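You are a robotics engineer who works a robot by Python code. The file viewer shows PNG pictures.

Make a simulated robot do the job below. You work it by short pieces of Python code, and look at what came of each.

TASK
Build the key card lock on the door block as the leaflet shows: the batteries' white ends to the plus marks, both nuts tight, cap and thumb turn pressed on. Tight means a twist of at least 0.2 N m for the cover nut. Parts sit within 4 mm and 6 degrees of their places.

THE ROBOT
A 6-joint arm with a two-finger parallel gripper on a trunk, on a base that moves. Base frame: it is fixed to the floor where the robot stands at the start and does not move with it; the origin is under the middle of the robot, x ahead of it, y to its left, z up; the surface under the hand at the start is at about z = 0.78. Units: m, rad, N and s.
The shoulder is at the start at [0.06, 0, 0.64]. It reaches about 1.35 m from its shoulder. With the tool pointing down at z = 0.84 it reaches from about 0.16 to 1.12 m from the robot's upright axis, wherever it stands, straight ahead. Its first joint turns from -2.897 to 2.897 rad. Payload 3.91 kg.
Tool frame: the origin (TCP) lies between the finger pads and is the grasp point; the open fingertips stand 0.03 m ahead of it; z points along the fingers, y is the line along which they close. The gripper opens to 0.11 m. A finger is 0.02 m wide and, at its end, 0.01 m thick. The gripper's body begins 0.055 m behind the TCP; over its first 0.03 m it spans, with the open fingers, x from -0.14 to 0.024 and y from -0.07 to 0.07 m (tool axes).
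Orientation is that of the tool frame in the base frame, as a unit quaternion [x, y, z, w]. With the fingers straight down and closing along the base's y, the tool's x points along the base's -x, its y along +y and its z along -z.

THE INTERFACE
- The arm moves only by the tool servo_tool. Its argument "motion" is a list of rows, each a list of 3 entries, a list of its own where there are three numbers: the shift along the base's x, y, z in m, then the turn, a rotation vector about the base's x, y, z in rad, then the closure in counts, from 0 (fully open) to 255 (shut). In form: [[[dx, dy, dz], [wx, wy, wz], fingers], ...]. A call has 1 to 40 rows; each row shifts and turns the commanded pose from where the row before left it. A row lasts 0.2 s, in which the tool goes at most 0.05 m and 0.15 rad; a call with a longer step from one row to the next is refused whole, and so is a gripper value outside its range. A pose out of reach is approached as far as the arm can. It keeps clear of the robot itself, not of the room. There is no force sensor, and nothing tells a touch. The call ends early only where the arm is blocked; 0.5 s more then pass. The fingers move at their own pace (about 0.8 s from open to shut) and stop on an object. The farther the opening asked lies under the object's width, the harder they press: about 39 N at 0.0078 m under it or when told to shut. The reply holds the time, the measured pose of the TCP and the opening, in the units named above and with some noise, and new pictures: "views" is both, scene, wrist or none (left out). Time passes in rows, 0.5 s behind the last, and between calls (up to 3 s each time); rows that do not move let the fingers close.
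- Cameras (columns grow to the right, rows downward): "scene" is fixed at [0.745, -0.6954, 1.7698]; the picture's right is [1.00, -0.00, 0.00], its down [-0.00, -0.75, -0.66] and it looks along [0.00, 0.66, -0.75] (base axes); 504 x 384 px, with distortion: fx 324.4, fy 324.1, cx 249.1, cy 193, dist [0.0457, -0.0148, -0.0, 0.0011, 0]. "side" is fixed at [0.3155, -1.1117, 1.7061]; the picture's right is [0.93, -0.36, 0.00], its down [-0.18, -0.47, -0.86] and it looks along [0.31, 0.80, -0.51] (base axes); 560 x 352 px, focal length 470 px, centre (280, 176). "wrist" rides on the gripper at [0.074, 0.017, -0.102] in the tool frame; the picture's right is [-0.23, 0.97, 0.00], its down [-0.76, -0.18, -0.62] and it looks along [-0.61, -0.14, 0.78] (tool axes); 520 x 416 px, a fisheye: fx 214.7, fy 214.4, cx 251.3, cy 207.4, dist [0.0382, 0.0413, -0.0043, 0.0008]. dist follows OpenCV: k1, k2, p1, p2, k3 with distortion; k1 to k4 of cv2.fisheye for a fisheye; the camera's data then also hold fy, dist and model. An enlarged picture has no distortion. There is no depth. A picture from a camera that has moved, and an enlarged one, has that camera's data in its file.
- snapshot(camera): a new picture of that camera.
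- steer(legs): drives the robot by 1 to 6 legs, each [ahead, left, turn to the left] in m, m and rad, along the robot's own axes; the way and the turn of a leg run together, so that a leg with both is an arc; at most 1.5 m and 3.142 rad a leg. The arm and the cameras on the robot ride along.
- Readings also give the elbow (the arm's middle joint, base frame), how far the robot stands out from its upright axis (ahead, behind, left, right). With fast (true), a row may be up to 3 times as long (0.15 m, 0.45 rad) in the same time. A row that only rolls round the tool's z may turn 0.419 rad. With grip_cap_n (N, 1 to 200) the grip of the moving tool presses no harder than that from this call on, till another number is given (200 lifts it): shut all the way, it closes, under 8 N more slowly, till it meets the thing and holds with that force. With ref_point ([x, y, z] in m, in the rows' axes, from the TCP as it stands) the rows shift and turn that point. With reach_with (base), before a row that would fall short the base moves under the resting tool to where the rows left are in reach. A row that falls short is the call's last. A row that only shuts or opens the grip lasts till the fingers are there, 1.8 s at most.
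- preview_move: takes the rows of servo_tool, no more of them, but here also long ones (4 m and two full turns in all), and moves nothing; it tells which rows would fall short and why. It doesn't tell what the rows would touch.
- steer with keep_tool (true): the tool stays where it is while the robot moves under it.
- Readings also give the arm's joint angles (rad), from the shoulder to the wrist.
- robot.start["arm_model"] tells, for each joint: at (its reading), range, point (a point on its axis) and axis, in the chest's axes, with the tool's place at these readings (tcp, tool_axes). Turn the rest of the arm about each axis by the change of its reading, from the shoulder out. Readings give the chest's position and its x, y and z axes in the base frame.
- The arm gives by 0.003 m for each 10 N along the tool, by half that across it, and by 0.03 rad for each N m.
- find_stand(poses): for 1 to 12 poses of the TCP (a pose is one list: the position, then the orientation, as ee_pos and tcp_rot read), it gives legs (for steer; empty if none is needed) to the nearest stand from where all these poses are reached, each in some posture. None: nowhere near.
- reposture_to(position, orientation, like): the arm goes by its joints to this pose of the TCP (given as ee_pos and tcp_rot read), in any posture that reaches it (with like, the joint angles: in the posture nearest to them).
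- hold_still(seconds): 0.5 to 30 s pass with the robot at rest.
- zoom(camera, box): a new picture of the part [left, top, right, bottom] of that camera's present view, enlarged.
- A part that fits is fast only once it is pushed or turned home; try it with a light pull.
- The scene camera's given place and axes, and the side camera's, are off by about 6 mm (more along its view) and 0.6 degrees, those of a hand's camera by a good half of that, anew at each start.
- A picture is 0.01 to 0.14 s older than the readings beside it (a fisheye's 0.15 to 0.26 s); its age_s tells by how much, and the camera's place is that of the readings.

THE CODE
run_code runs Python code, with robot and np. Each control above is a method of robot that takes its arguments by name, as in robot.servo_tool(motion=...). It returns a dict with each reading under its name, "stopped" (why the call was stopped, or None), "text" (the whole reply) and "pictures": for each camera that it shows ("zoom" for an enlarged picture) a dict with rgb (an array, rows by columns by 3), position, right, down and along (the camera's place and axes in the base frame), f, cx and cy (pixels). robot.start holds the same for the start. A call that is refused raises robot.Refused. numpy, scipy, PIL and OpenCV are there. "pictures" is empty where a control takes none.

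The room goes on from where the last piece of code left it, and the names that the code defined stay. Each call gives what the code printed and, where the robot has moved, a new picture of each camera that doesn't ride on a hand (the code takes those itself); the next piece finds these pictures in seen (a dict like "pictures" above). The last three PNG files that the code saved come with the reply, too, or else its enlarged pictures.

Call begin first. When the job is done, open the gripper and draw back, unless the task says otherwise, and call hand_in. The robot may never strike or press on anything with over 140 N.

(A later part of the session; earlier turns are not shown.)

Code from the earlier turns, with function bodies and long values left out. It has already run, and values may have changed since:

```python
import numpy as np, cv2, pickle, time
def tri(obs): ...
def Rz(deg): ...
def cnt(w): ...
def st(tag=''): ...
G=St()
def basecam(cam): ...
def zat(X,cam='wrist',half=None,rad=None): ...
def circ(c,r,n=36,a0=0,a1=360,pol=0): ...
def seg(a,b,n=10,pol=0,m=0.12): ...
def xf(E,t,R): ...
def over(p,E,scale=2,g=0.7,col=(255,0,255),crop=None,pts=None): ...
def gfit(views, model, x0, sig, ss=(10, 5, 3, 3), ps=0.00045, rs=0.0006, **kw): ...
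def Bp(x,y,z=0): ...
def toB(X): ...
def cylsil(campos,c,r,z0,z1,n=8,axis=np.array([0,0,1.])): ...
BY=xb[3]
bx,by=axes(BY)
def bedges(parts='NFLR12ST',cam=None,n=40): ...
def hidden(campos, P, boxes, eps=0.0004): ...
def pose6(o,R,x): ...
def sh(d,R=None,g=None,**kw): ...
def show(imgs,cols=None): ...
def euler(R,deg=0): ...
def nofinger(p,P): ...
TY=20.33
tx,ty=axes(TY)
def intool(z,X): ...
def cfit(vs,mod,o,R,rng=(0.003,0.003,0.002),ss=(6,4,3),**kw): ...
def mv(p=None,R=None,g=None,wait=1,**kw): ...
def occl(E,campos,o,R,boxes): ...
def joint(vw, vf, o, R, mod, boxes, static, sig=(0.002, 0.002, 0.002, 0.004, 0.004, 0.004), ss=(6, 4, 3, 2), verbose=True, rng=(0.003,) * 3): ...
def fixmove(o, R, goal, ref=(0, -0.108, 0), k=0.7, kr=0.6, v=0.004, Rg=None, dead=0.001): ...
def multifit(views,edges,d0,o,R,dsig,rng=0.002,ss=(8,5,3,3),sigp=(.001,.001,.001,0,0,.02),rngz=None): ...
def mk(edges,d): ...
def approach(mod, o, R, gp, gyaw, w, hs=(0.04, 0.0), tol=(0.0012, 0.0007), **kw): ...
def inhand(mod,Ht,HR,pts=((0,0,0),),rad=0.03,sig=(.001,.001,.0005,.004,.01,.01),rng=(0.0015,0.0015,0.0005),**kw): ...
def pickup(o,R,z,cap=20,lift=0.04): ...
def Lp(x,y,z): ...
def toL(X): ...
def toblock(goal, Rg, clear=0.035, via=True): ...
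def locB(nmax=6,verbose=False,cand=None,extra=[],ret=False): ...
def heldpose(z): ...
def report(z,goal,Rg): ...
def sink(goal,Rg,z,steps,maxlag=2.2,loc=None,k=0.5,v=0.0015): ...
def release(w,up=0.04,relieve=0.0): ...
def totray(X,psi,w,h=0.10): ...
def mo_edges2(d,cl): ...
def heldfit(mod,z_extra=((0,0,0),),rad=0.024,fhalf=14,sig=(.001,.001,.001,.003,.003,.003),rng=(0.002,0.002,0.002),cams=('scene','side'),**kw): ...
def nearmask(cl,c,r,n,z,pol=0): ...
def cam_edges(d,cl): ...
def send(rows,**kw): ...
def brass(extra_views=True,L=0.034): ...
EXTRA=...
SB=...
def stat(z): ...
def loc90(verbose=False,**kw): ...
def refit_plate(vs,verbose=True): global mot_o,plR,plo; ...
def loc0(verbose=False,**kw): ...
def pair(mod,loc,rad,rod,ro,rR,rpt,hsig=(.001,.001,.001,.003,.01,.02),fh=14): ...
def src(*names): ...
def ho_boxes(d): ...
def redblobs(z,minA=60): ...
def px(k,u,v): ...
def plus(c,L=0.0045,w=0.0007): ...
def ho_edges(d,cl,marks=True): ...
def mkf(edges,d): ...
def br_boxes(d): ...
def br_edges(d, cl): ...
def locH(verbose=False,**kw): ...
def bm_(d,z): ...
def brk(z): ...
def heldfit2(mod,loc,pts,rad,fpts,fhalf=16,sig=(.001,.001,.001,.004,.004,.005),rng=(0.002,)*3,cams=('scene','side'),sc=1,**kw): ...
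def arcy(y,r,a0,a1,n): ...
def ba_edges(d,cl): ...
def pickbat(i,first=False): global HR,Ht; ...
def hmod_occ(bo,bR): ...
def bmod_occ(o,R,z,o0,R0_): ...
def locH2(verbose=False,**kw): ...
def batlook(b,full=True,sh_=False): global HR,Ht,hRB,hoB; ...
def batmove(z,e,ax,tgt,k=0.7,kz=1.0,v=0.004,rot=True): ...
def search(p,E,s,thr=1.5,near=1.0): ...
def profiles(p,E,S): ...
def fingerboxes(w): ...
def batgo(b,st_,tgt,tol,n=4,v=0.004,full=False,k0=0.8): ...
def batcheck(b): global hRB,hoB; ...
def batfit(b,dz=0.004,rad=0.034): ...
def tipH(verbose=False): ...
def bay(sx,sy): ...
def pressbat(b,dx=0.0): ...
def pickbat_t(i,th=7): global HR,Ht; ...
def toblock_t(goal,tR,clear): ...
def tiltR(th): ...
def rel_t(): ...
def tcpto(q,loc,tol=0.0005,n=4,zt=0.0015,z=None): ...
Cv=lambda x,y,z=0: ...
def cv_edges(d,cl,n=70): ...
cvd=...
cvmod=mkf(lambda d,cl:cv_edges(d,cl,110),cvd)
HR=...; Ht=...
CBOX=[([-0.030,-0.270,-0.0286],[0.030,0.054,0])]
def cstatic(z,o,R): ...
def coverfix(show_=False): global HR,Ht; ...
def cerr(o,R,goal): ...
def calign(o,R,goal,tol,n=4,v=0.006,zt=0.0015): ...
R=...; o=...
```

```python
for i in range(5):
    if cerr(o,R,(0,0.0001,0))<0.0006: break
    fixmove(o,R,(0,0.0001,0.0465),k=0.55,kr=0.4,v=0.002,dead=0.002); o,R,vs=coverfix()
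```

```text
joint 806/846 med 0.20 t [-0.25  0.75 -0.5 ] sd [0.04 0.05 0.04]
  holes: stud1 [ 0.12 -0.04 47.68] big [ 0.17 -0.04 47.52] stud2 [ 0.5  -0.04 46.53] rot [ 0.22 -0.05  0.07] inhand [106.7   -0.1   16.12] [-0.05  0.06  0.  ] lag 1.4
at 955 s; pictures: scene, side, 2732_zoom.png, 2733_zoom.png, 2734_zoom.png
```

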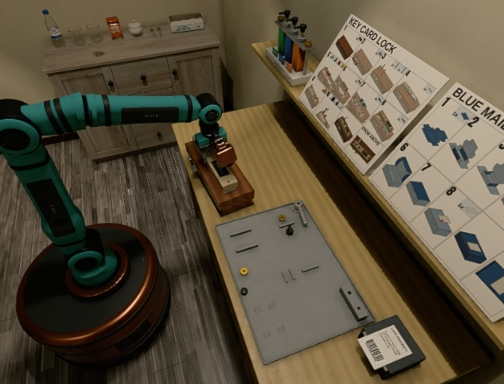

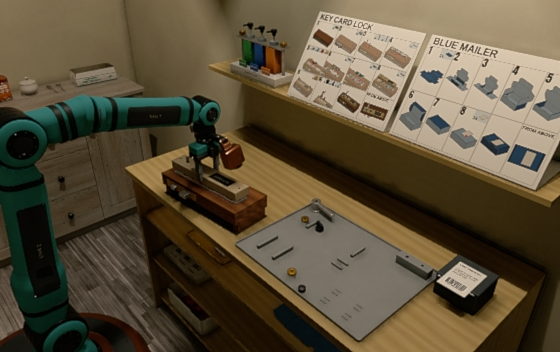

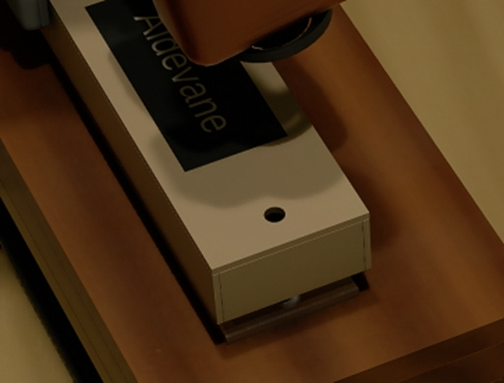

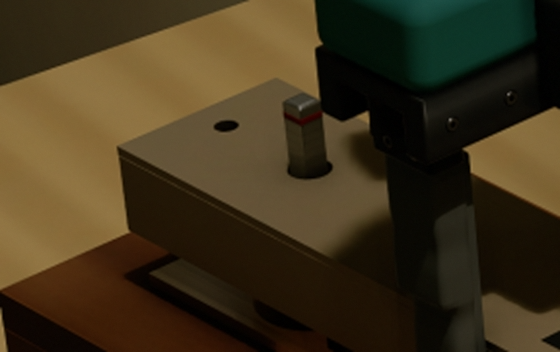

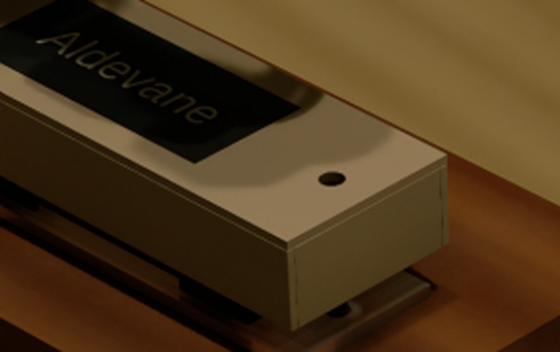

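```python
for zt in (0.045,0.043,0.041,0.039):
    fixmove(o,R,(0.0,0.0,zt),k=0.4,kr=0.3,v=0.0015,dead=0.003); o,R,vs=coverfix()
    if (vs[0]['tp']-G.cp)[2]>0.0038 or abs(euler(R,BY)[0])>0.7: print('stop'); break
show([over(vs[i],None,1.1,0.5) for i in(0,1,7,8,9)],3)
```

```text
joint 808/838 med 0.25 t [-0.75  0.25  0.5 ] sd [0.04 0.05 0.04]
  holes: stud1 [-0.42 -0.32 45.52] big [-0.35 -0.32 45.39] stud2 [ 0.12 -0.32 44.55] rot [ 0.19 -0.06  0.11] inhand [106.71  -0.19  16.35] [ 0.   -0.12 -0.02] lag 1.5
  joint 796/822 med 0.17 t [-1.   0.  -0.5] sd [0.04 0.05 0.04]
  holes: stud1 [-0.73 -0.46 43.37] big [-0.66 -0.46 43.24] stud2 [-0.21 -0.45 42.42] rot [ 0.18 -0.07  0.1 ] inhand [106.71  -0.2   16.34] [-0.03  0.03  0.  ] lag 1.4
  joint 798/825 med 0.23 t [-1.    0.25 -0.75] sd [0.04 0.05 0.04]
  holes: stud1 [ 0.29 -0.41 41.88] big [ 0.34 -0.41 41.76] stud2 [ 0.65 -0.41 41.03] rot [ 0.16 -0.08  0.07] inhand [106.7   -0.17  16.32] [ 0.   -0.02  0.01] lag 1.8
  joint 793/816 med 0.23 t [ 0.5  -0.75  0.  ] sd [0.04 0.05 0.04]
  holes: stud1 [-0.09 -0.6  38.54] big [-0.03 -0.6  38.73] stud2 [ 0.36 -0.6  39.97] rot [-0.28  0.21  0.09] inhand [106.7   -0.23  16.45] [-0.04 -0.02 -0.01] lag 2.1
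at 960 s; pictures: scene, side, p0129.png
```

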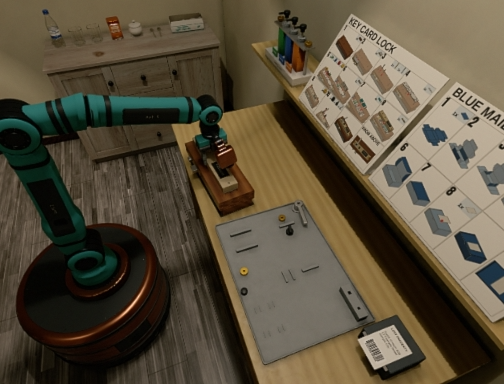

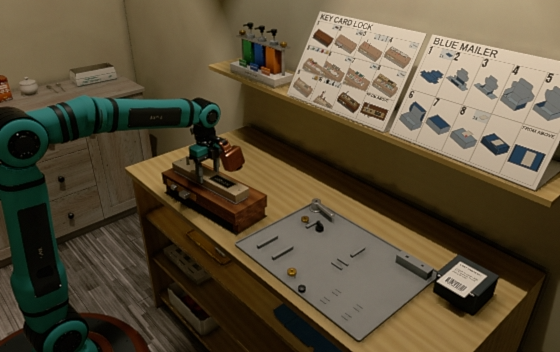

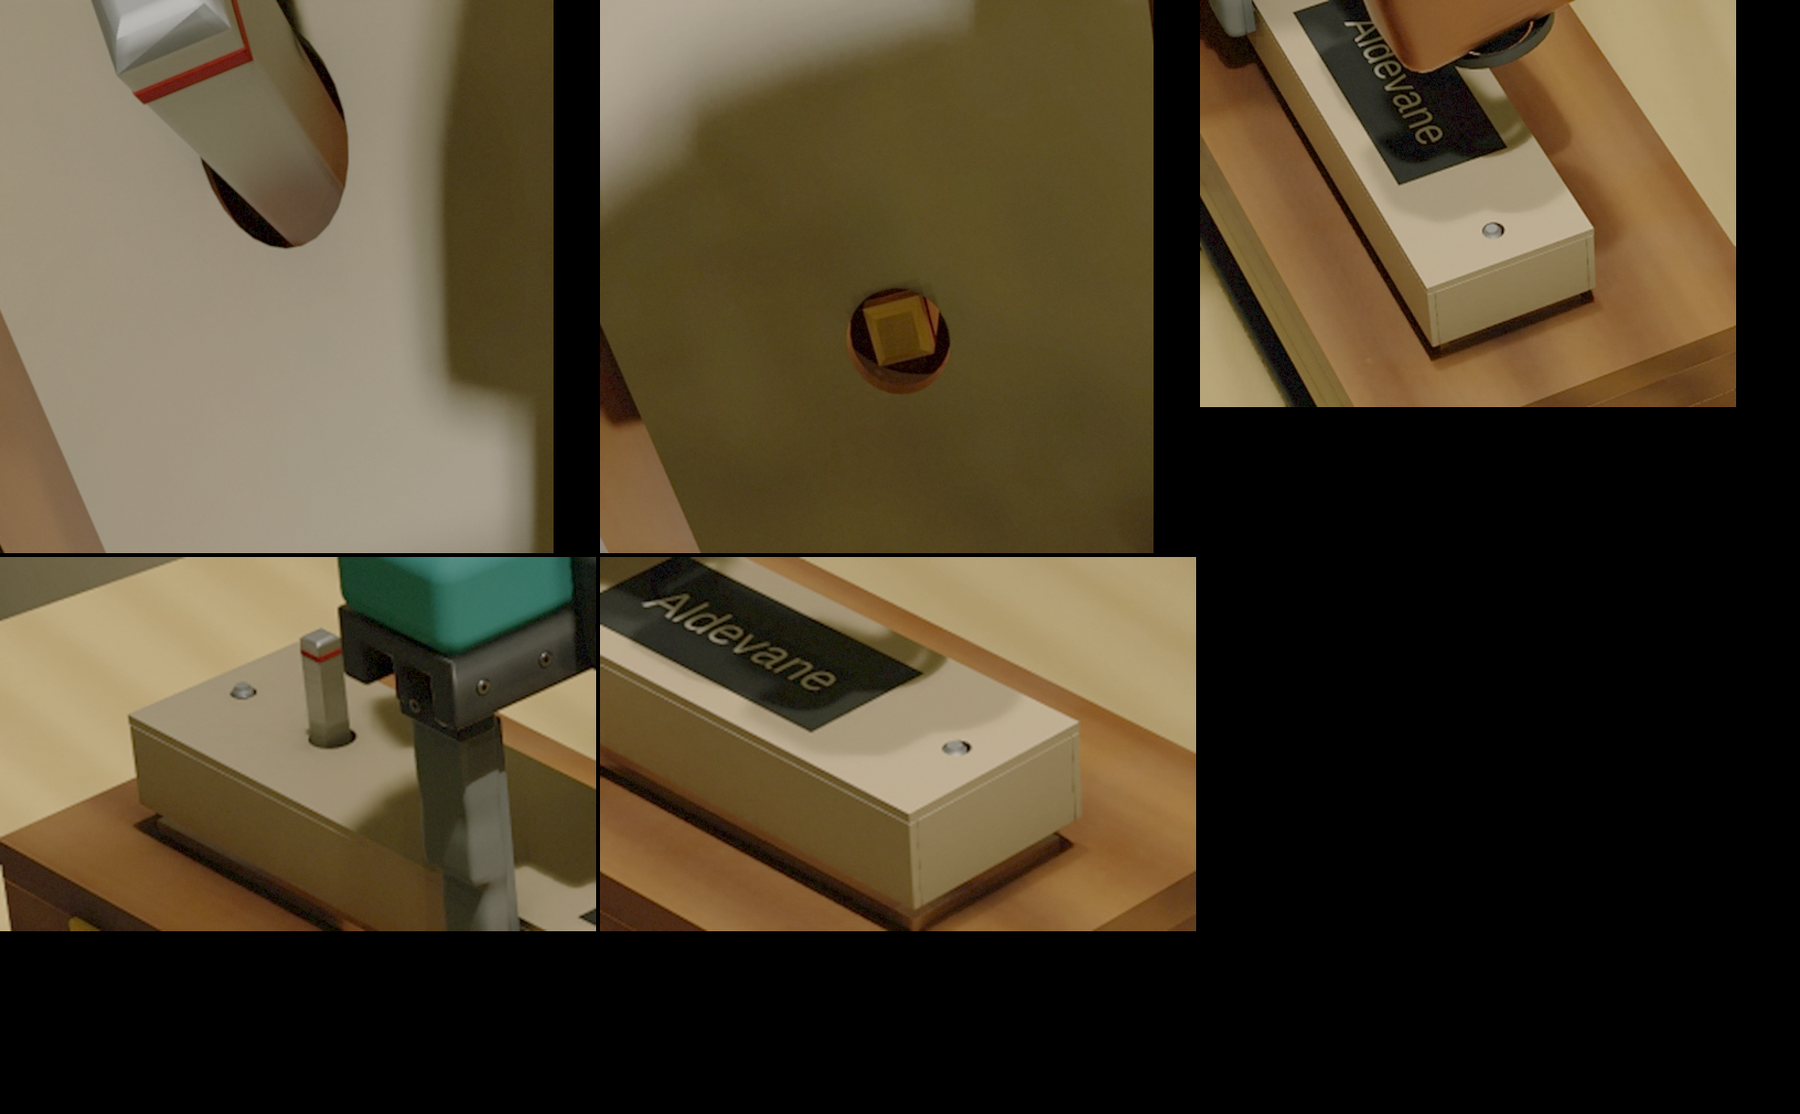

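```python
for zt in (0.0365,0.034,0.0315,0.0295,0.0275):
    fixmove(o,R,(0.0,0.0,zt),k=0.45,kr=0.3,v=0.0015,dead=0.003); o,R,vs=coverfix()
    if (vs[0]['tp']-G.cp)[2]>0.0042 or abs(euler(R,BY)[0])>0.8: print('stop'); break
show([over(vs[i],None,1.1,0.5) for i in(0,1,7,8,9)],3)
```

```text
joint 743/795 med 0.19 t [0.25 0.25 1.  ] sd [0.04 0.05 0.04]
  holes: stud1 [-0.17 -0.02 36.97] big [-0.09 -0.02 37.16] stud2 [ 0.38 -0.01 38.39] rot [-0.28  0.2   0.11] inhand [106.7   -0.22  16.35] [-0.04  0.   -0.  ] lag 3.2
  joint 792/813 med 0.19 t [0.5  0.25 0.5 ] sd [0.04 0.05 0.04]
  holes: stud1 [-0.62 -0.69 34.18] big [-0.56 -0.69 34.08] stud2 [-0.19 -0.68 33.42] rot [0.15 0.03 0.08] inhand [106.67  -0.22  16.4 ] [0.03 0.04 0.02] lag 3.2
  joint 710/790 med 0.20 t [0.  1.  0.5] sd [0.04 0.05 0.04]
  holes: stud1 [ 0.35  0.65 31.63] big [ 0.4   0.65 31.54] stud2 [ 0.75  0.65 30.95] rot [0.13 0.02 0.08] inhand [106.67  -0.18  16.31] [-0.03 -0.02  0.01] lag 2.8
  joint 748/784 med 0.19 t [-0.5   1.25 -0.25] sd [0.04 0.05 0.04]
  holes: stud1 [ 0.8   0.31 29.11] big [ 0.82  0.31 29.12] stud2 [ 0.94  0.31 29.16] rot [-0.01  0.03  0.03] inhand [106.72  -0.21  16.4 ] [ 0.05 -0.04 -0.02] lag 2.5
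  joint 758/792 med 0.19 t [0.25 1.   0.25] sd [0.04 0.05 0.04]
  holes: stud1 [-1.12  0.44 29.  ] big [-1.05  0.44 29.01] stud2 [-0.61  0.44 29.09] rot [-0.02 -0.15  0.1 ] inhand [106.75  -0.2   16.65] [-0.03 -0.12  0.02] lag 4.0
at 967 s; pictures: scene, side, p0130.png
```

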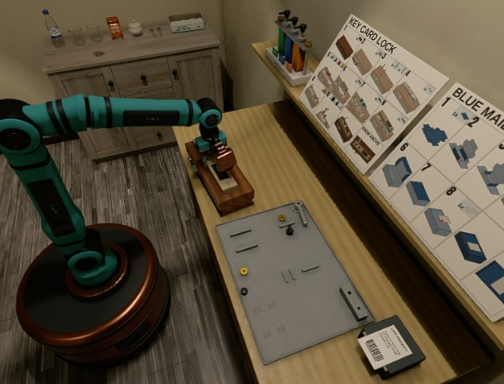

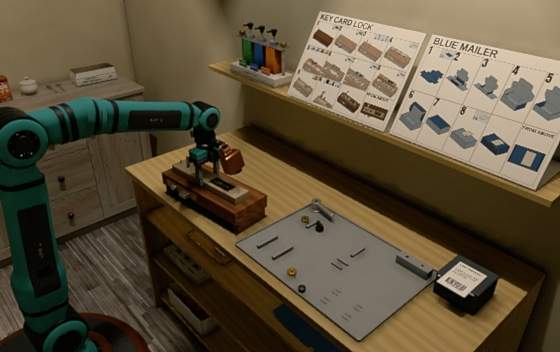

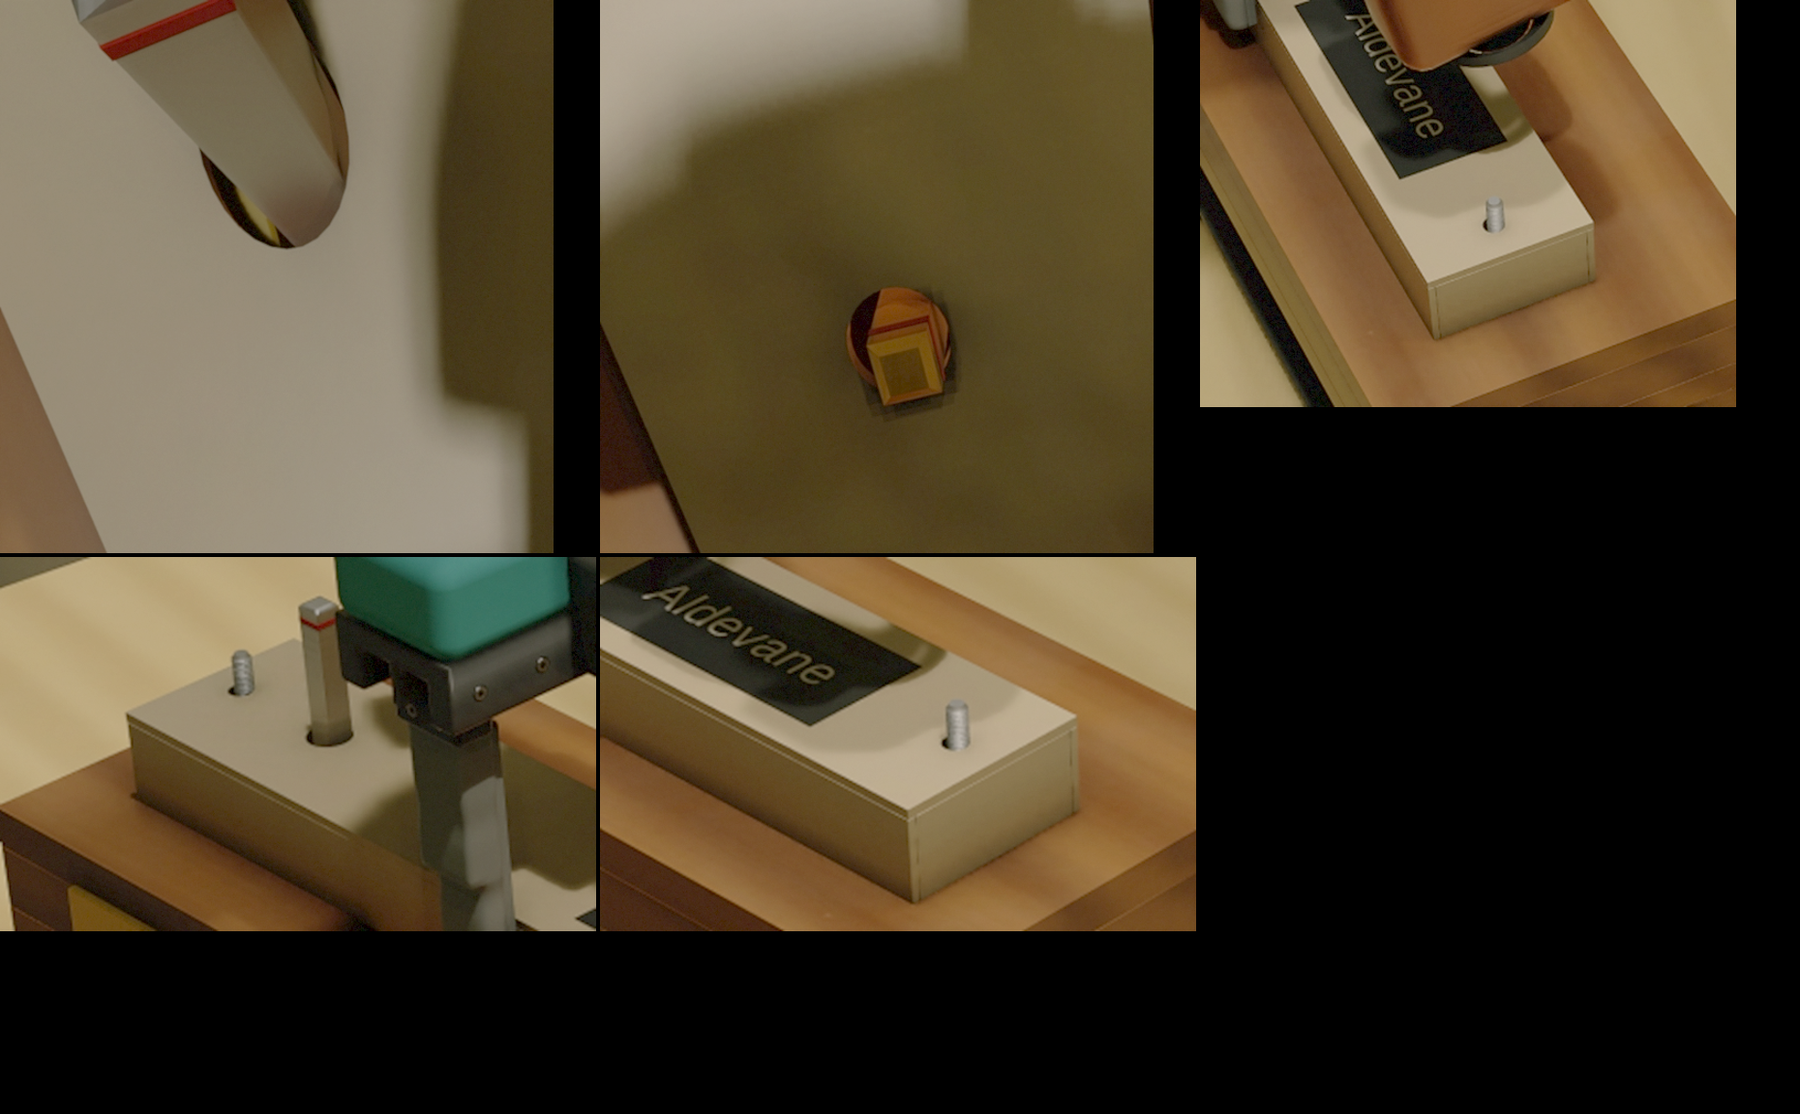

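```python
sh(0.0004*bx+[0,0,0.001],v=0.001,wait=1); o,R,vs=coverfix()
release(0.072,up=0.07); G.heldbox=None
cvo,cvR=o.copy(),R.copy()
SB[:]=[([-0.005,-0.005,0],[0.005,0.005,0.072]),([-0.004,-0.068,0],[0.004,-0.06,0.042]),([-0.0288,-0.2688,0],[0.0288,0.0528,0.028])]
def cstud(z): return np.vstack([cylsil(z['position'],Bp(0,y),0.00295,0.031,0.039,5) for y in(0.04,-0.256)])
COVER=[True]
def cov_edges(z): return xf(cv_edges(cvd,(z['position']-cvo)@cvR,160),cvo,cvR)
def stat(z):
    E=np.vstack([bedges('NFLR',z['position'],200),cstud(z)]+([cov_edges(z)] if COVER[0] else [])+[f(z) for f in EXTRA.values()])
    E=E[~hidden(toB(z['position']),toB(E[:,:3]),SB,eps=0.0)]
    E=E[nofinger(z,E[:,:3])]
    if G.heldbox is not None and z['cam']=='wrist':
        o,R=heldpose(z); E=occl(E,z['position'],o,R,G.heldbox)
    return E
EXTRA.pop('brk',None); EXTRA.pop('label',None)
def refit_cover(vs):
    global cvo,cvR
    vf=[zat(Bp(0,y,0.022),c,half=24) for c,y in(('scene',0.015),('scene',-0.235),('side',0.015),('side',-0.235))]; V=list(vs)+vf; E0=[]
    for z in V:
        Ep=cv_edges(cvd,(z['position']-cvo)@cvR,160); W=xf(Ep,cvo,cvR); keep=~hidden(toB(z['position']),toB(W[:,:3]),SB,eps=0.0)&nofinger(z,W[:,:3])
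        COVER[0]=False; Eb=stat(z) if z['cam']=='wrist' else np.zeros((0,7)); COVER[0]=True
        E0.append((Ep[keep],Eb))
    x,info=gfit(V,lambda x,k:np.vstack([xf(E0[k][0],*pose6(cvo,cvR,x)),E0[k][1]]),np.zeros(6),(.0007,.0007,.0003,.001,.001,.003),ss=(7,4,3,2),verbose=True)
    cvo,cvR=pose6(cvo,cvR,x); print('cover now',np.round(toB(cvo)*1000,2),euler(cvR,BY),'stud2 hole',np.round(toB(cvo+cvR@[0,-0.256,0])*1000,2)); return info['views']
sh([0,0,0.02],wait=2)
CC=[((0,0.035,0.029),34),((0,-0.03,0.029),40),((-0.065,-0.08,-0.005),32),((0.085,-0.03,0),30),((0.0,-0.14,0.029),36),((0.085,-0.298,0),30),((-0.06,-0.298,0),30),((0,-0.256,0.029),30),((0.085,0.082,0),30),((-0.06,0.082,0),30),((0.085,-0.17,0),30),((-0.05,-0.19,0),34),((0,-0.21,0.029),34)]
def locC(verbose=False,**kw): return locB(cand=CC,nmax=8,verbose=verbose,**kw)
z=locC(True); V=refit_cover(G.lv)
show([over(v,stat(v),0.85) for v in V],4)
```

```text
joint 766/790 med 0.17 t [-0.25  1.   -0.5 ] sd [0.04 0.05 0.04]
  holes: stud1 [-0.45 -0.18 29.08] big [-0.4  -0.18 29.09] stud2 [-0.08 -0.18 29.13] rot [-0.01 -0.16  0.07] inhand [106.74  -0.18  16.63] [-0.05 -0.03 -0.01] lag 3.0
  loc 668/674 med 0.20 corr [-1.31 -0.21 -1.83  1.72 -2.79 -1.11] tool in B [   0.47 -108.45  133.12] [  0.2    0.35 -89.96]
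fit inl 1707/1733/8425 med 0.20 px
cover now [-0.3  -0.27 29.06] [-0.03 -0.19  0.03] stud2 hole [  -0.14 -256.27   29.18]
at 973 s; pictures: scene, side, p0131.png
```

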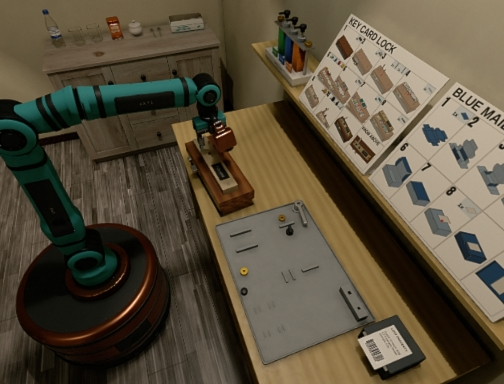

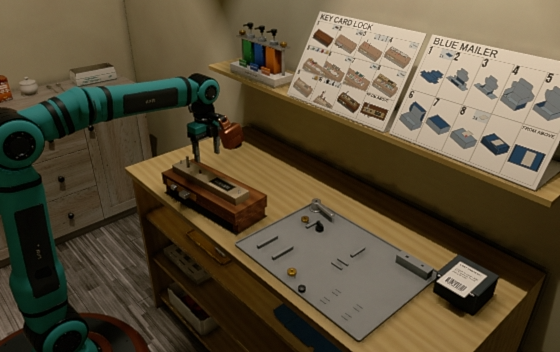

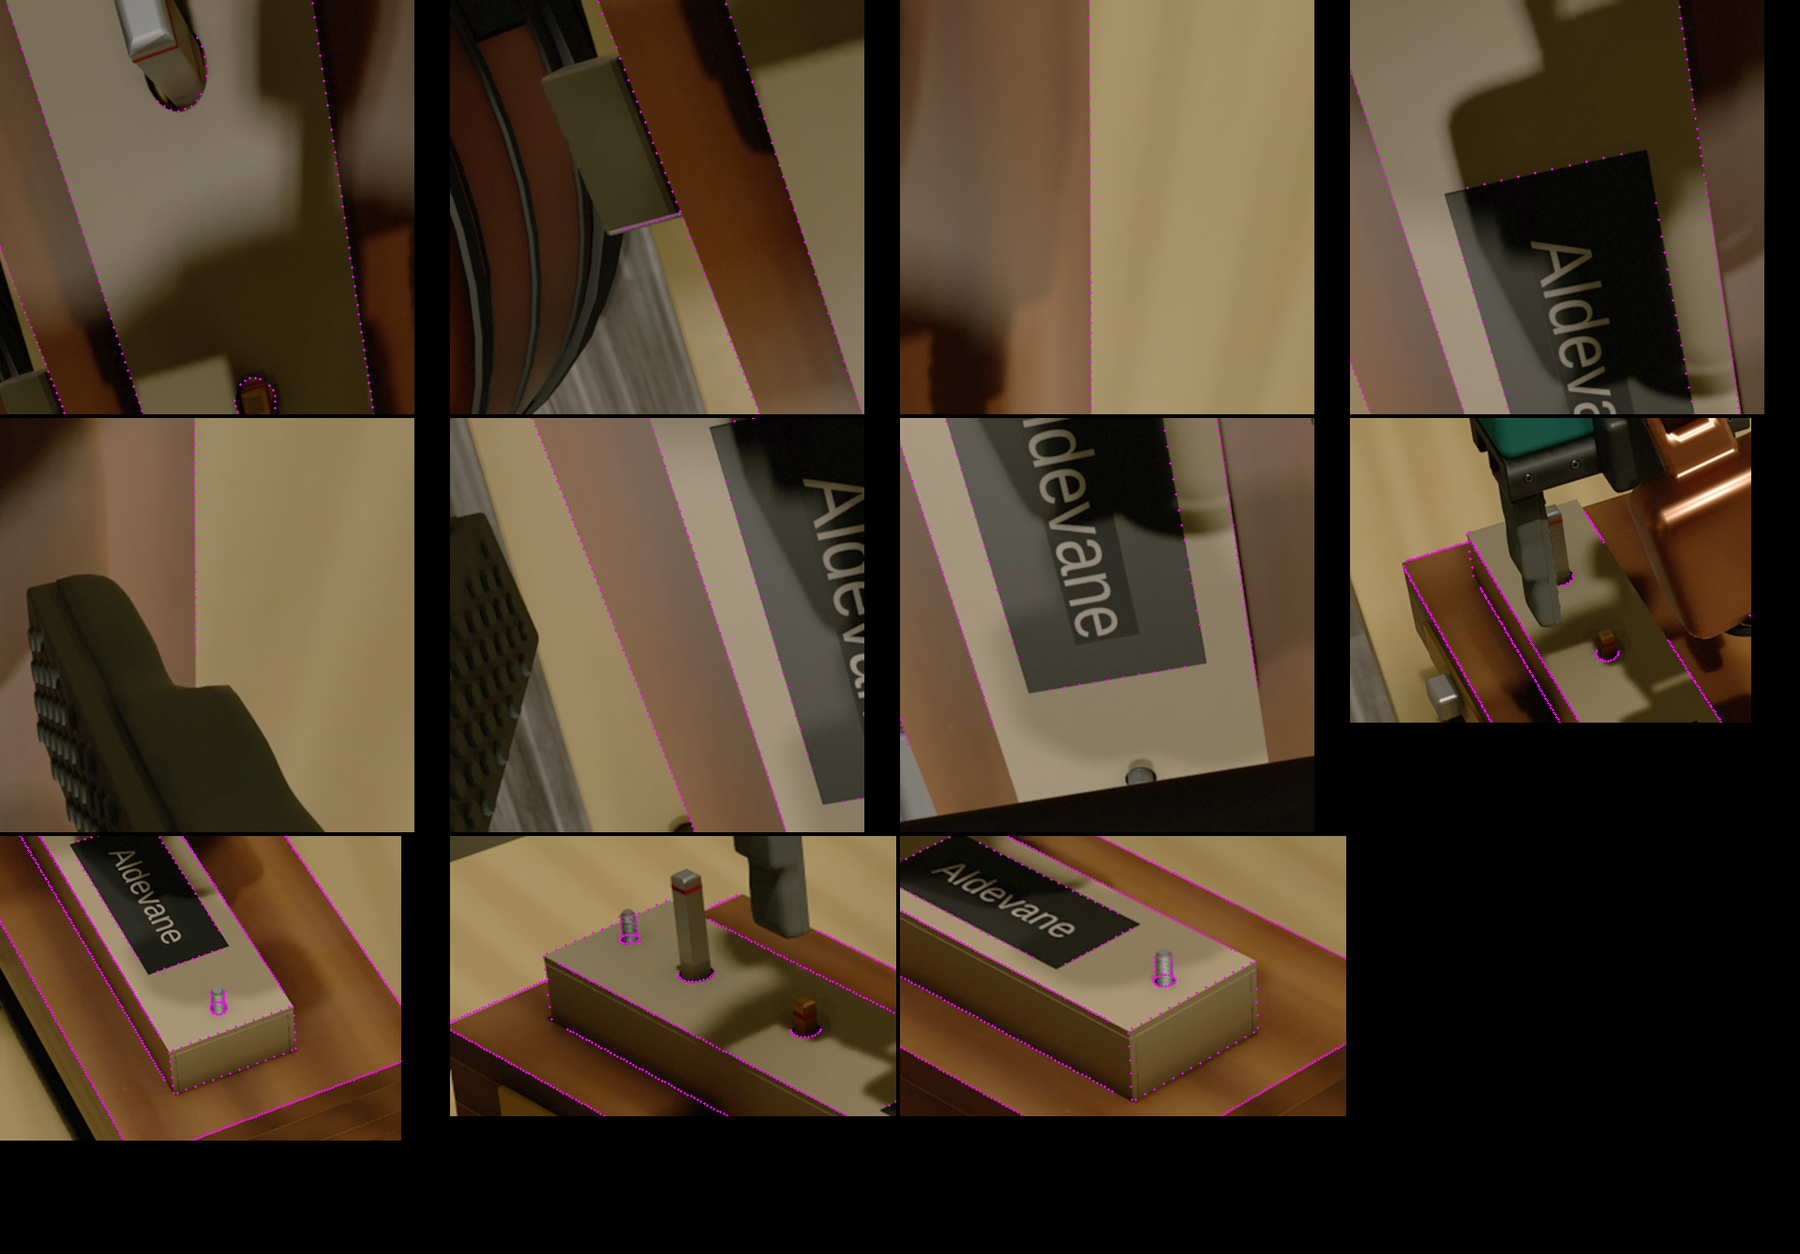

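```python
nA=np.array([0.716,-0.179,0.797]); nB=np.array([0.853,0.041,0.797])
nfA=[zat(nA,c,half=10) for c in('scene','side')]; nfB=[zat(nB,c,half=10) for c in('scene','side')]
totray(nA-0.04*ty,TY-90,0.036,h=0.07); sh([0,0,0],wait=2); st()
nv=[zat(nA,rad=0.02)]
mv(nA+[0,0,0.06],wait=2); nv.append(zat(nA,rad=0.02))
show([over(v,None,1.1,0.6) for v in nv+nfA+nfB],3)
```

```text
mv: off by [-3.4  0.7 -5.1] - resync
mv: off by [2.3 1.  3.3] - resync
 pos [ 0.7282 -0.2146  0.868 ] err mm [-1.7  1.9  3. ] yaw -69.96 roterr mrad [-0. -0. -5.] w 0.0357 q7 0.91
at 983 s; pictures: scene, side, p0132.png
```

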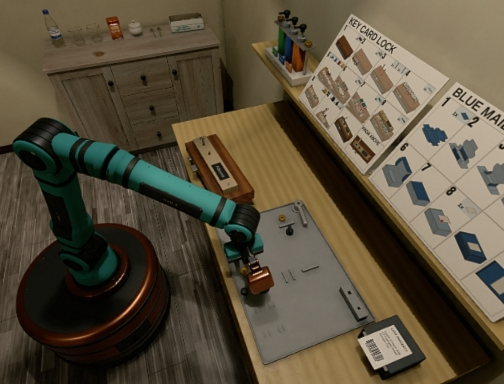

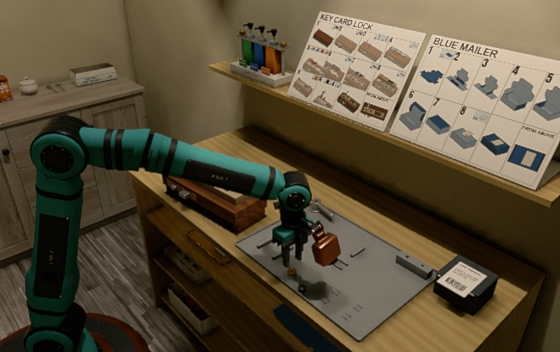

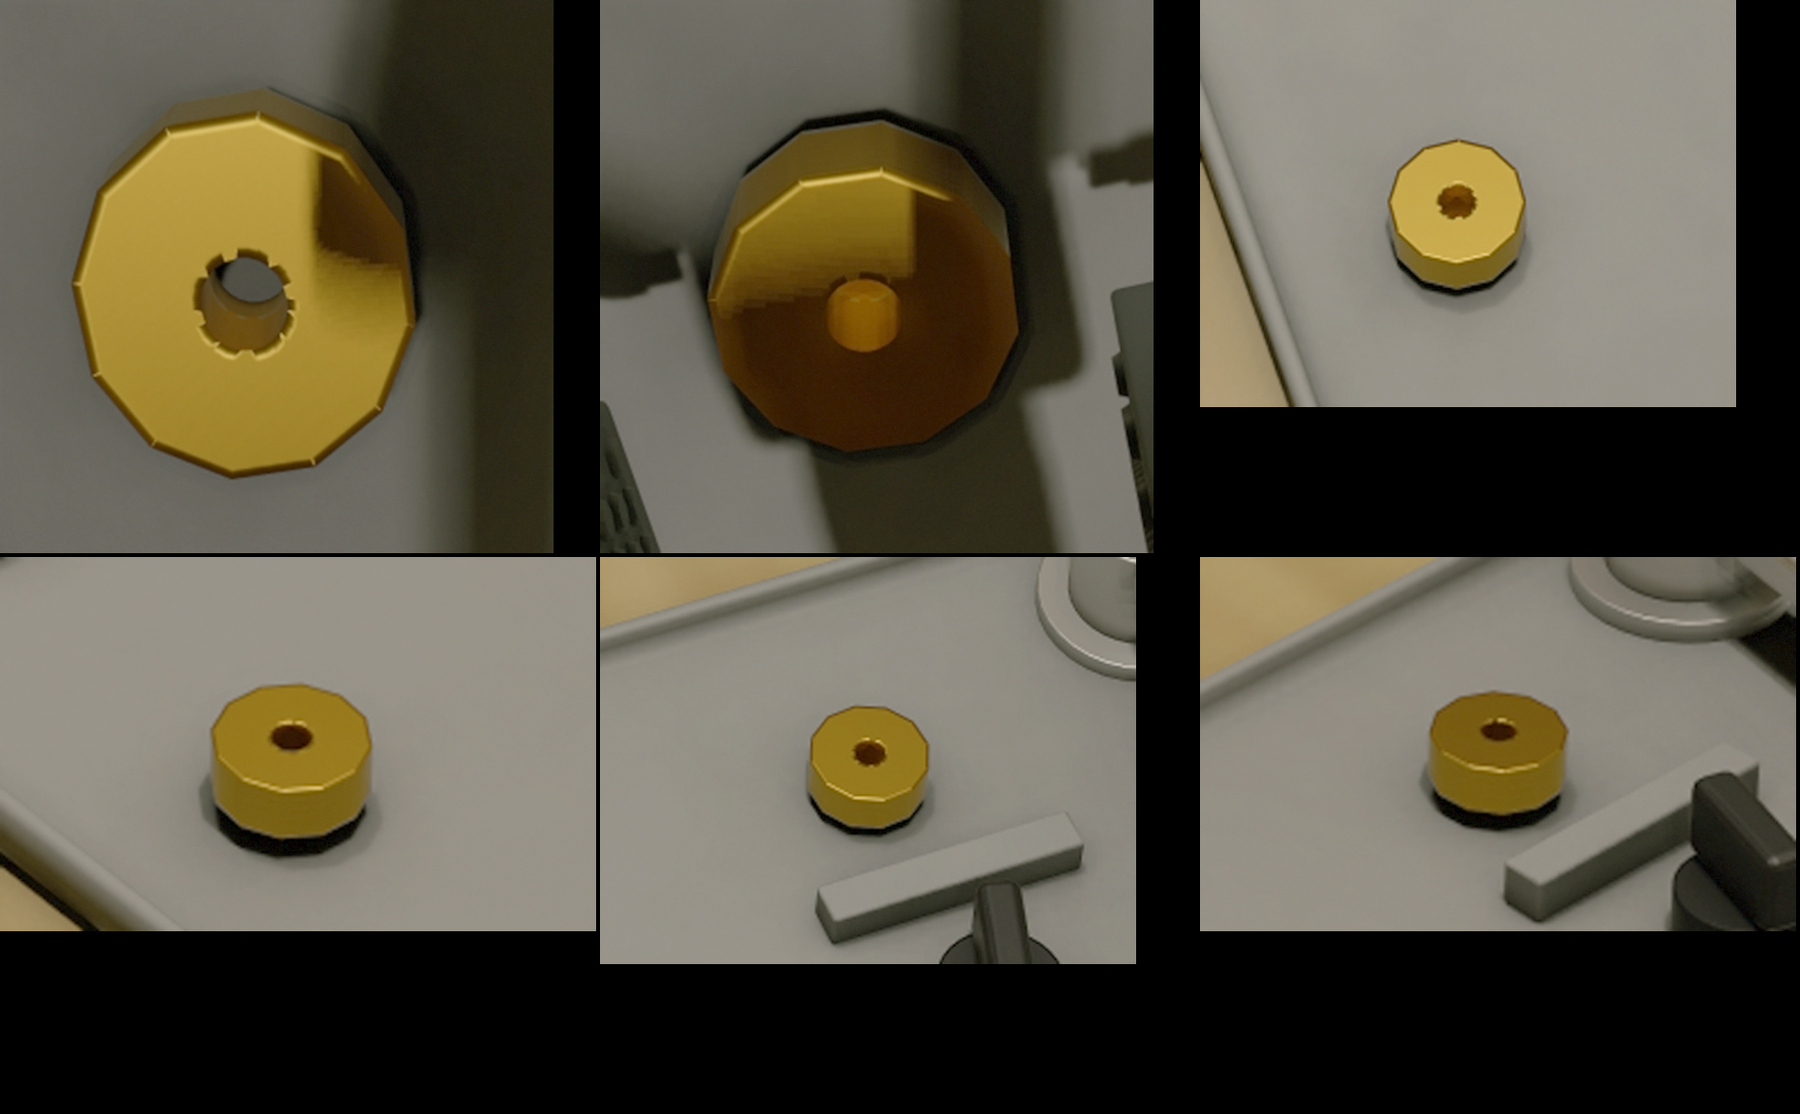

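```python
def nut_edges(d,cl):
    a,h,rh=d[:3]; Rc=a/np.cos(np.radians(15)); E=[]
    ang=np.radians(15+30*np.arange(13)); P=np.c_[Rc*np.cos(ang),Rc*np.sin(ang),0*ang]
    fac=[(cl[0]*np.cos(np.radians(30+30*i))+cl[1]*np.sin(np.radians(30+30*i))-0.013)/cl[2] for i in range(12)]
    for i in range(12):
        if fac[i]<0.03: E.append(seg(P[i]-[0,0,0.0003],P[i+1]-[0,0,0.0003],4,m=0.2))
        elif fac[i]>0.08: E.append(seg(P[i]-[0,0,h],P[i+1]-[0,0,h],4,m=0.2))
        if (fac[i]>0)!=(fac[i-1]>0) and np.hypot(cl[0],cl[1])/cl[2]>0.3: E.append(seg(P[i]-[0,0,0.001],P[i]-[0,0,h-0.001],4))
    E.append(circ([0,0,-0.0003],rh,20))
    return np.vstack(E)
nd0=np.array([0.0125,0.011,0.0031])
X,e_=tri([(nv[0],(245/1.065,300/1.065)),(nfA[0],(257/1.065,201/1.065)),(nfA[1],(292/1.065,(738-557)/1.065))]); print(X,e_)
best=[]
for yw in range(0,30,3):
    o,R,info=cfit(nv[:1],mk(nut_edges,nd0),X,Rz(yw),rng=(0.002,0.002,0.002),sig=(.001,.001,.002,0,0,.05),ss=(10,6,4),verbose=False); best.append((info['inl'],yw,o,R))
best.sort(key=lambda t:-t[0]); print([(b_[0],b_[1],euler(b_[3])[2]) for b_ in best[:4]])
noA,nRA,nd,ims=multifit(nv+nfA,nut_edges,nd0,X,best[0][3],[.0008,.002,.0003],ss=(12,8,5,3,3),sigp=(.001,.001,.001,0,0,.05))
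show(ims,4)
```

```text
[ 0.714  -0.1797  0.7995] [0.39, 0.06, 0.39]
[(35, 12, np.float64(15.06)), (34, 9, np.float64(14.8)), (33, 18, np.float64(15.42)), (31, 6, np.float64(14.05))]
  t [-0.   0.5 -1. ]
  t [0.5  1.25 0.5 ]
  t [-1.25  0.25 -1.  ]
fit inl 222/272/296 med 0.30 px
[ 0.7141 -0.1801  0.8005] [ 0.    0.   -5.65] [12.96 10.52  3.37] [0.03 0.08 0.02]
at 983 s; pictures: p0133.png
```

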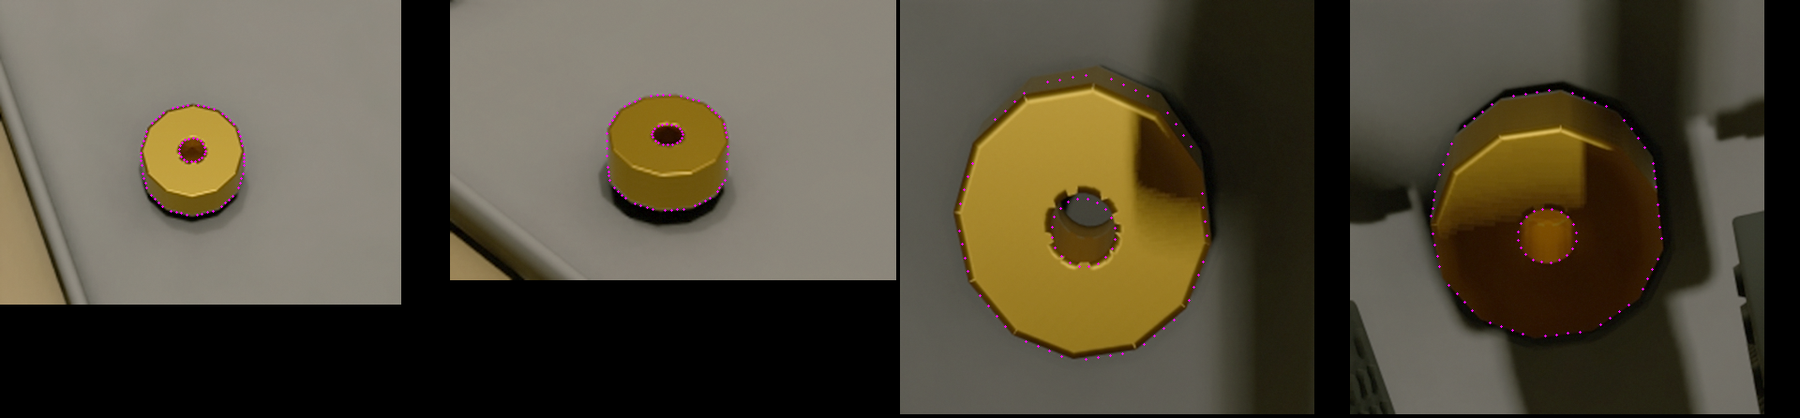

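```python
nd=np.array([0.01297,0.0107,0.00335]); nmod=mkf(nut_edges,nd)
nk=dict(rad=0.021,ss=(9,6,4,3),sig=(.002,.002,.001,0,0,.05))
mv(noA+[0,0,0.07],14.7,w=0.14,g=cnt(0.035))
o,R,vs,e=approach(nmod,noA,nRA,(0,0,0.020),0,0.035,hs=(0.03,0.013,0.0),tol=(0.0007,0.0008),**nk); st()
show([over(vs[0],nmod(o,R,vs[0],o,R),1.2)]+[over(zat(o,c,half=14),None,1.2) for c in('scene','side')],3)
```

```text
fit 58/65/68 med 0.38  shift mm [-0.09  0.07  0.25] rot deg [0.   0.   0.37] sd [0.09 0.02 0.18]
   grasp err (tool axes) [  0.34   1.88 -29.74] yaw -0.52
  fit 58/65/68 med 0.49  shift mm [ 0.07  0.05 -0.16] rot deg [0.   0.   0.08] sd [0.09 0.02 0.16]
   grasp err (tool axes) [  0.08  -0.38 -12.93] yaw -0.13
  fit 63/70/72 med 0.51  shift mm [ 0.11 -0.01 -0.02] rot deg [0.  0.  0.1] sd [0.09 0.02 0.15]
   grasp err (tool axes) [ 0.67 -0.99 -0.24] yaw -0.31
  fit 64/69/72 med 0.48  shift mm [ 0.03 -0.12 -0.01] rot deg [0.   0.   0.03] sd [0.09 0.02 0.15]
   grasp err (tool axes) [ 0.74 -0.63 -0.17] yaw -0.35
  fit 63/71/72 med 0.44  shift mm [-0.17 -0.05  0.32] rot deg [0.  0.  0.1] sd [0.09 0.02 0.15]
   grasp err (tool axes) [-0.47  0.19 -0.64] yaw 0.24
 pos [ 0.7148 -0.1803  0.8212] err mm [-0.6 -0.2  2.8] yaw 15.63 roterr mrad [-0.  2.  0.] w 0.0357 q7 -0.54
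at 991 s; pictures: scene, side, p0134.png
```

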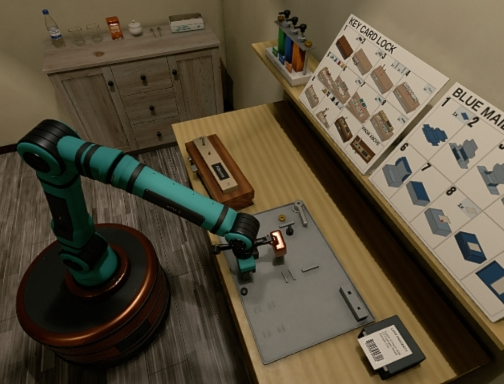

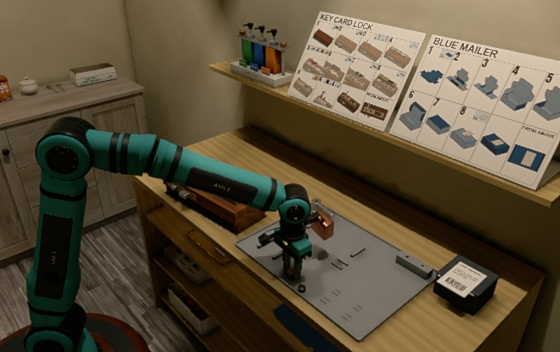

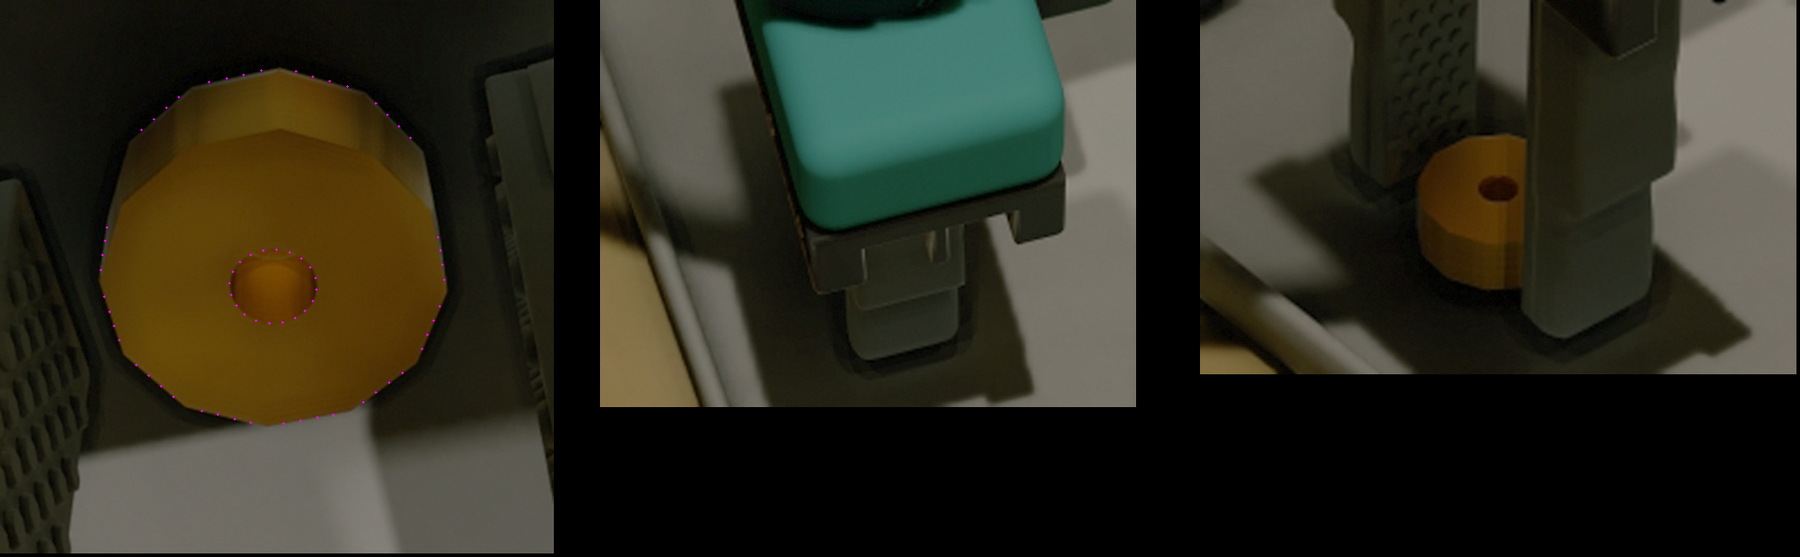

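```python
print([j['range'] for j in robot.start['arm_model']['joints']] if isinstance(robot.start['arm_model'],dict) and 'joints' in robot.start['arm_model'] else robot.start['arm_model'])
Ht,HR=pickup(o,R,vs[0],cap=20,lift=0.04); Ht[1]=0
Ht,HR,ims=inhand(nmod,Ht,HR,rad=0.021,sig=(.001,.0005,.001,.004,.01,.02),ss=(7,5,3))
NBOX=[([-0.0125,-0.0125,-0.011],[0.0125,0.0125,0])]; G.heldbox=NBOX
ngoal=Bp(0,-0.256,0.044); nRg=Rz(BY+90)
toblock(ngoal,nRg,clear=0.03); st()
CS2=[((0,-0.26,0.025),40),((0.085,-0.298,0),30),((-0.06,-0.298,0),30),((0.03,-0.27,0.02),26),((-0.03,-0.27,0.02),26),((0.085,-0.22,0),30),((-0.06,-0.22,0),30),((0,-0.298,0),30),((0.03,-0.21,0.029),30),((-0.03,-0.21,0.029),30)]
def locS2(verbose=False,**kw): return locB(cand=CS2,nmax=8,verbose=verbose,**kw)
z,H_,HR_,im2=heldfit2(nmod,locS2,((0,0,-0.004),),0.021,((0,0,-0.008),),fhalf=13,ss=(7,5,3))
report(z,ngoal,nRg)
show(ims+im2+[over(v,stat(v),0.9) for v in G.lv[:4]],4)
```

```text
{'at': [0.13142, -0.08029, 0.0, 1.4858, 0.0, 1.73468, -0.13177], 'range': [[-2.86234, 2.86234], [-1.46608, 2.05949], [0.0, 0.0], [0.03491, 2.56563], [-2.86234, 2.86234], [-2.00713, 2.00713], [-3.00197, 3.00197]], 'point': [[-0.0013, 0.0001, -0.1493], [-0.0016, 0.0001, 0.0007], [-0.0162, 0.002, 0.1779], [-0.0046, 0.0005, 0.5953], [0.1589, -0.0212, 0.6701], [0.5226, -0.0692, 0.7323], [0.5229, -0.0693, 0.6623]], 'axis': [[0.0026, -0.0002, -1.0], [0.131, 0.9914, 0.0001], [0.0, 0.0, 0.0], [0.131, 0.9914, 0.0001], [0.9774, -0.1292, 0.167], [0.131, 0.9914, 0.0002], [0.004, -0.0004, -1.0]], 'slides': [False, False, False, False, False, False, False], 'tcp': [0.5234, -0.0693, 0.5273], 'tool_axes': [[-1.0, -0.0004, -0.004], [-0.0004, 1.0, -0.0004], [0.004, -0.0004, -1.0]]}
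gripped w 0.0254
lifted w 0.0254
  fit 50/50/54 med 0.28  shift mm [-0.1  -0.06  0.08] rot deg [ 0.03 -0.07 -0.09] sd [0.09 0.03 0.16]
   in hand [ 0.08 -0.06 20.47] turned [ 0.03 -0.07 -0.09]
 pos [0.6554 0.1185 0.9621] err mm [0.6 1.3 1.8] yaw 116.66 roterr mrad [-2.  1. -3.] w 0.0254 q7 -1.84
  loc 288/347 med 0.23 corr [-0.38 -0.21  0.26  1.71 -1.65 -1.16] tool in B [   1.14 -255.67   94.51] [-0.02 -0.17 89.88]
  fit 91/121/206 med 0.53  shift mm [ 0.01  0.06 -0.09] rot deg [0.06 0.04 0.05] sd [0.03 0.07 0.09]
   in hand [-0.19 -0.21 21.06] [-0.01 -0.07 -0.05]
   part-goal [ 1.25  0.28 30.04] rot [ 0.27 -0.17 -0.27] lag 2.0
at 1004 s; pictures: scene, side, p0135.png
```

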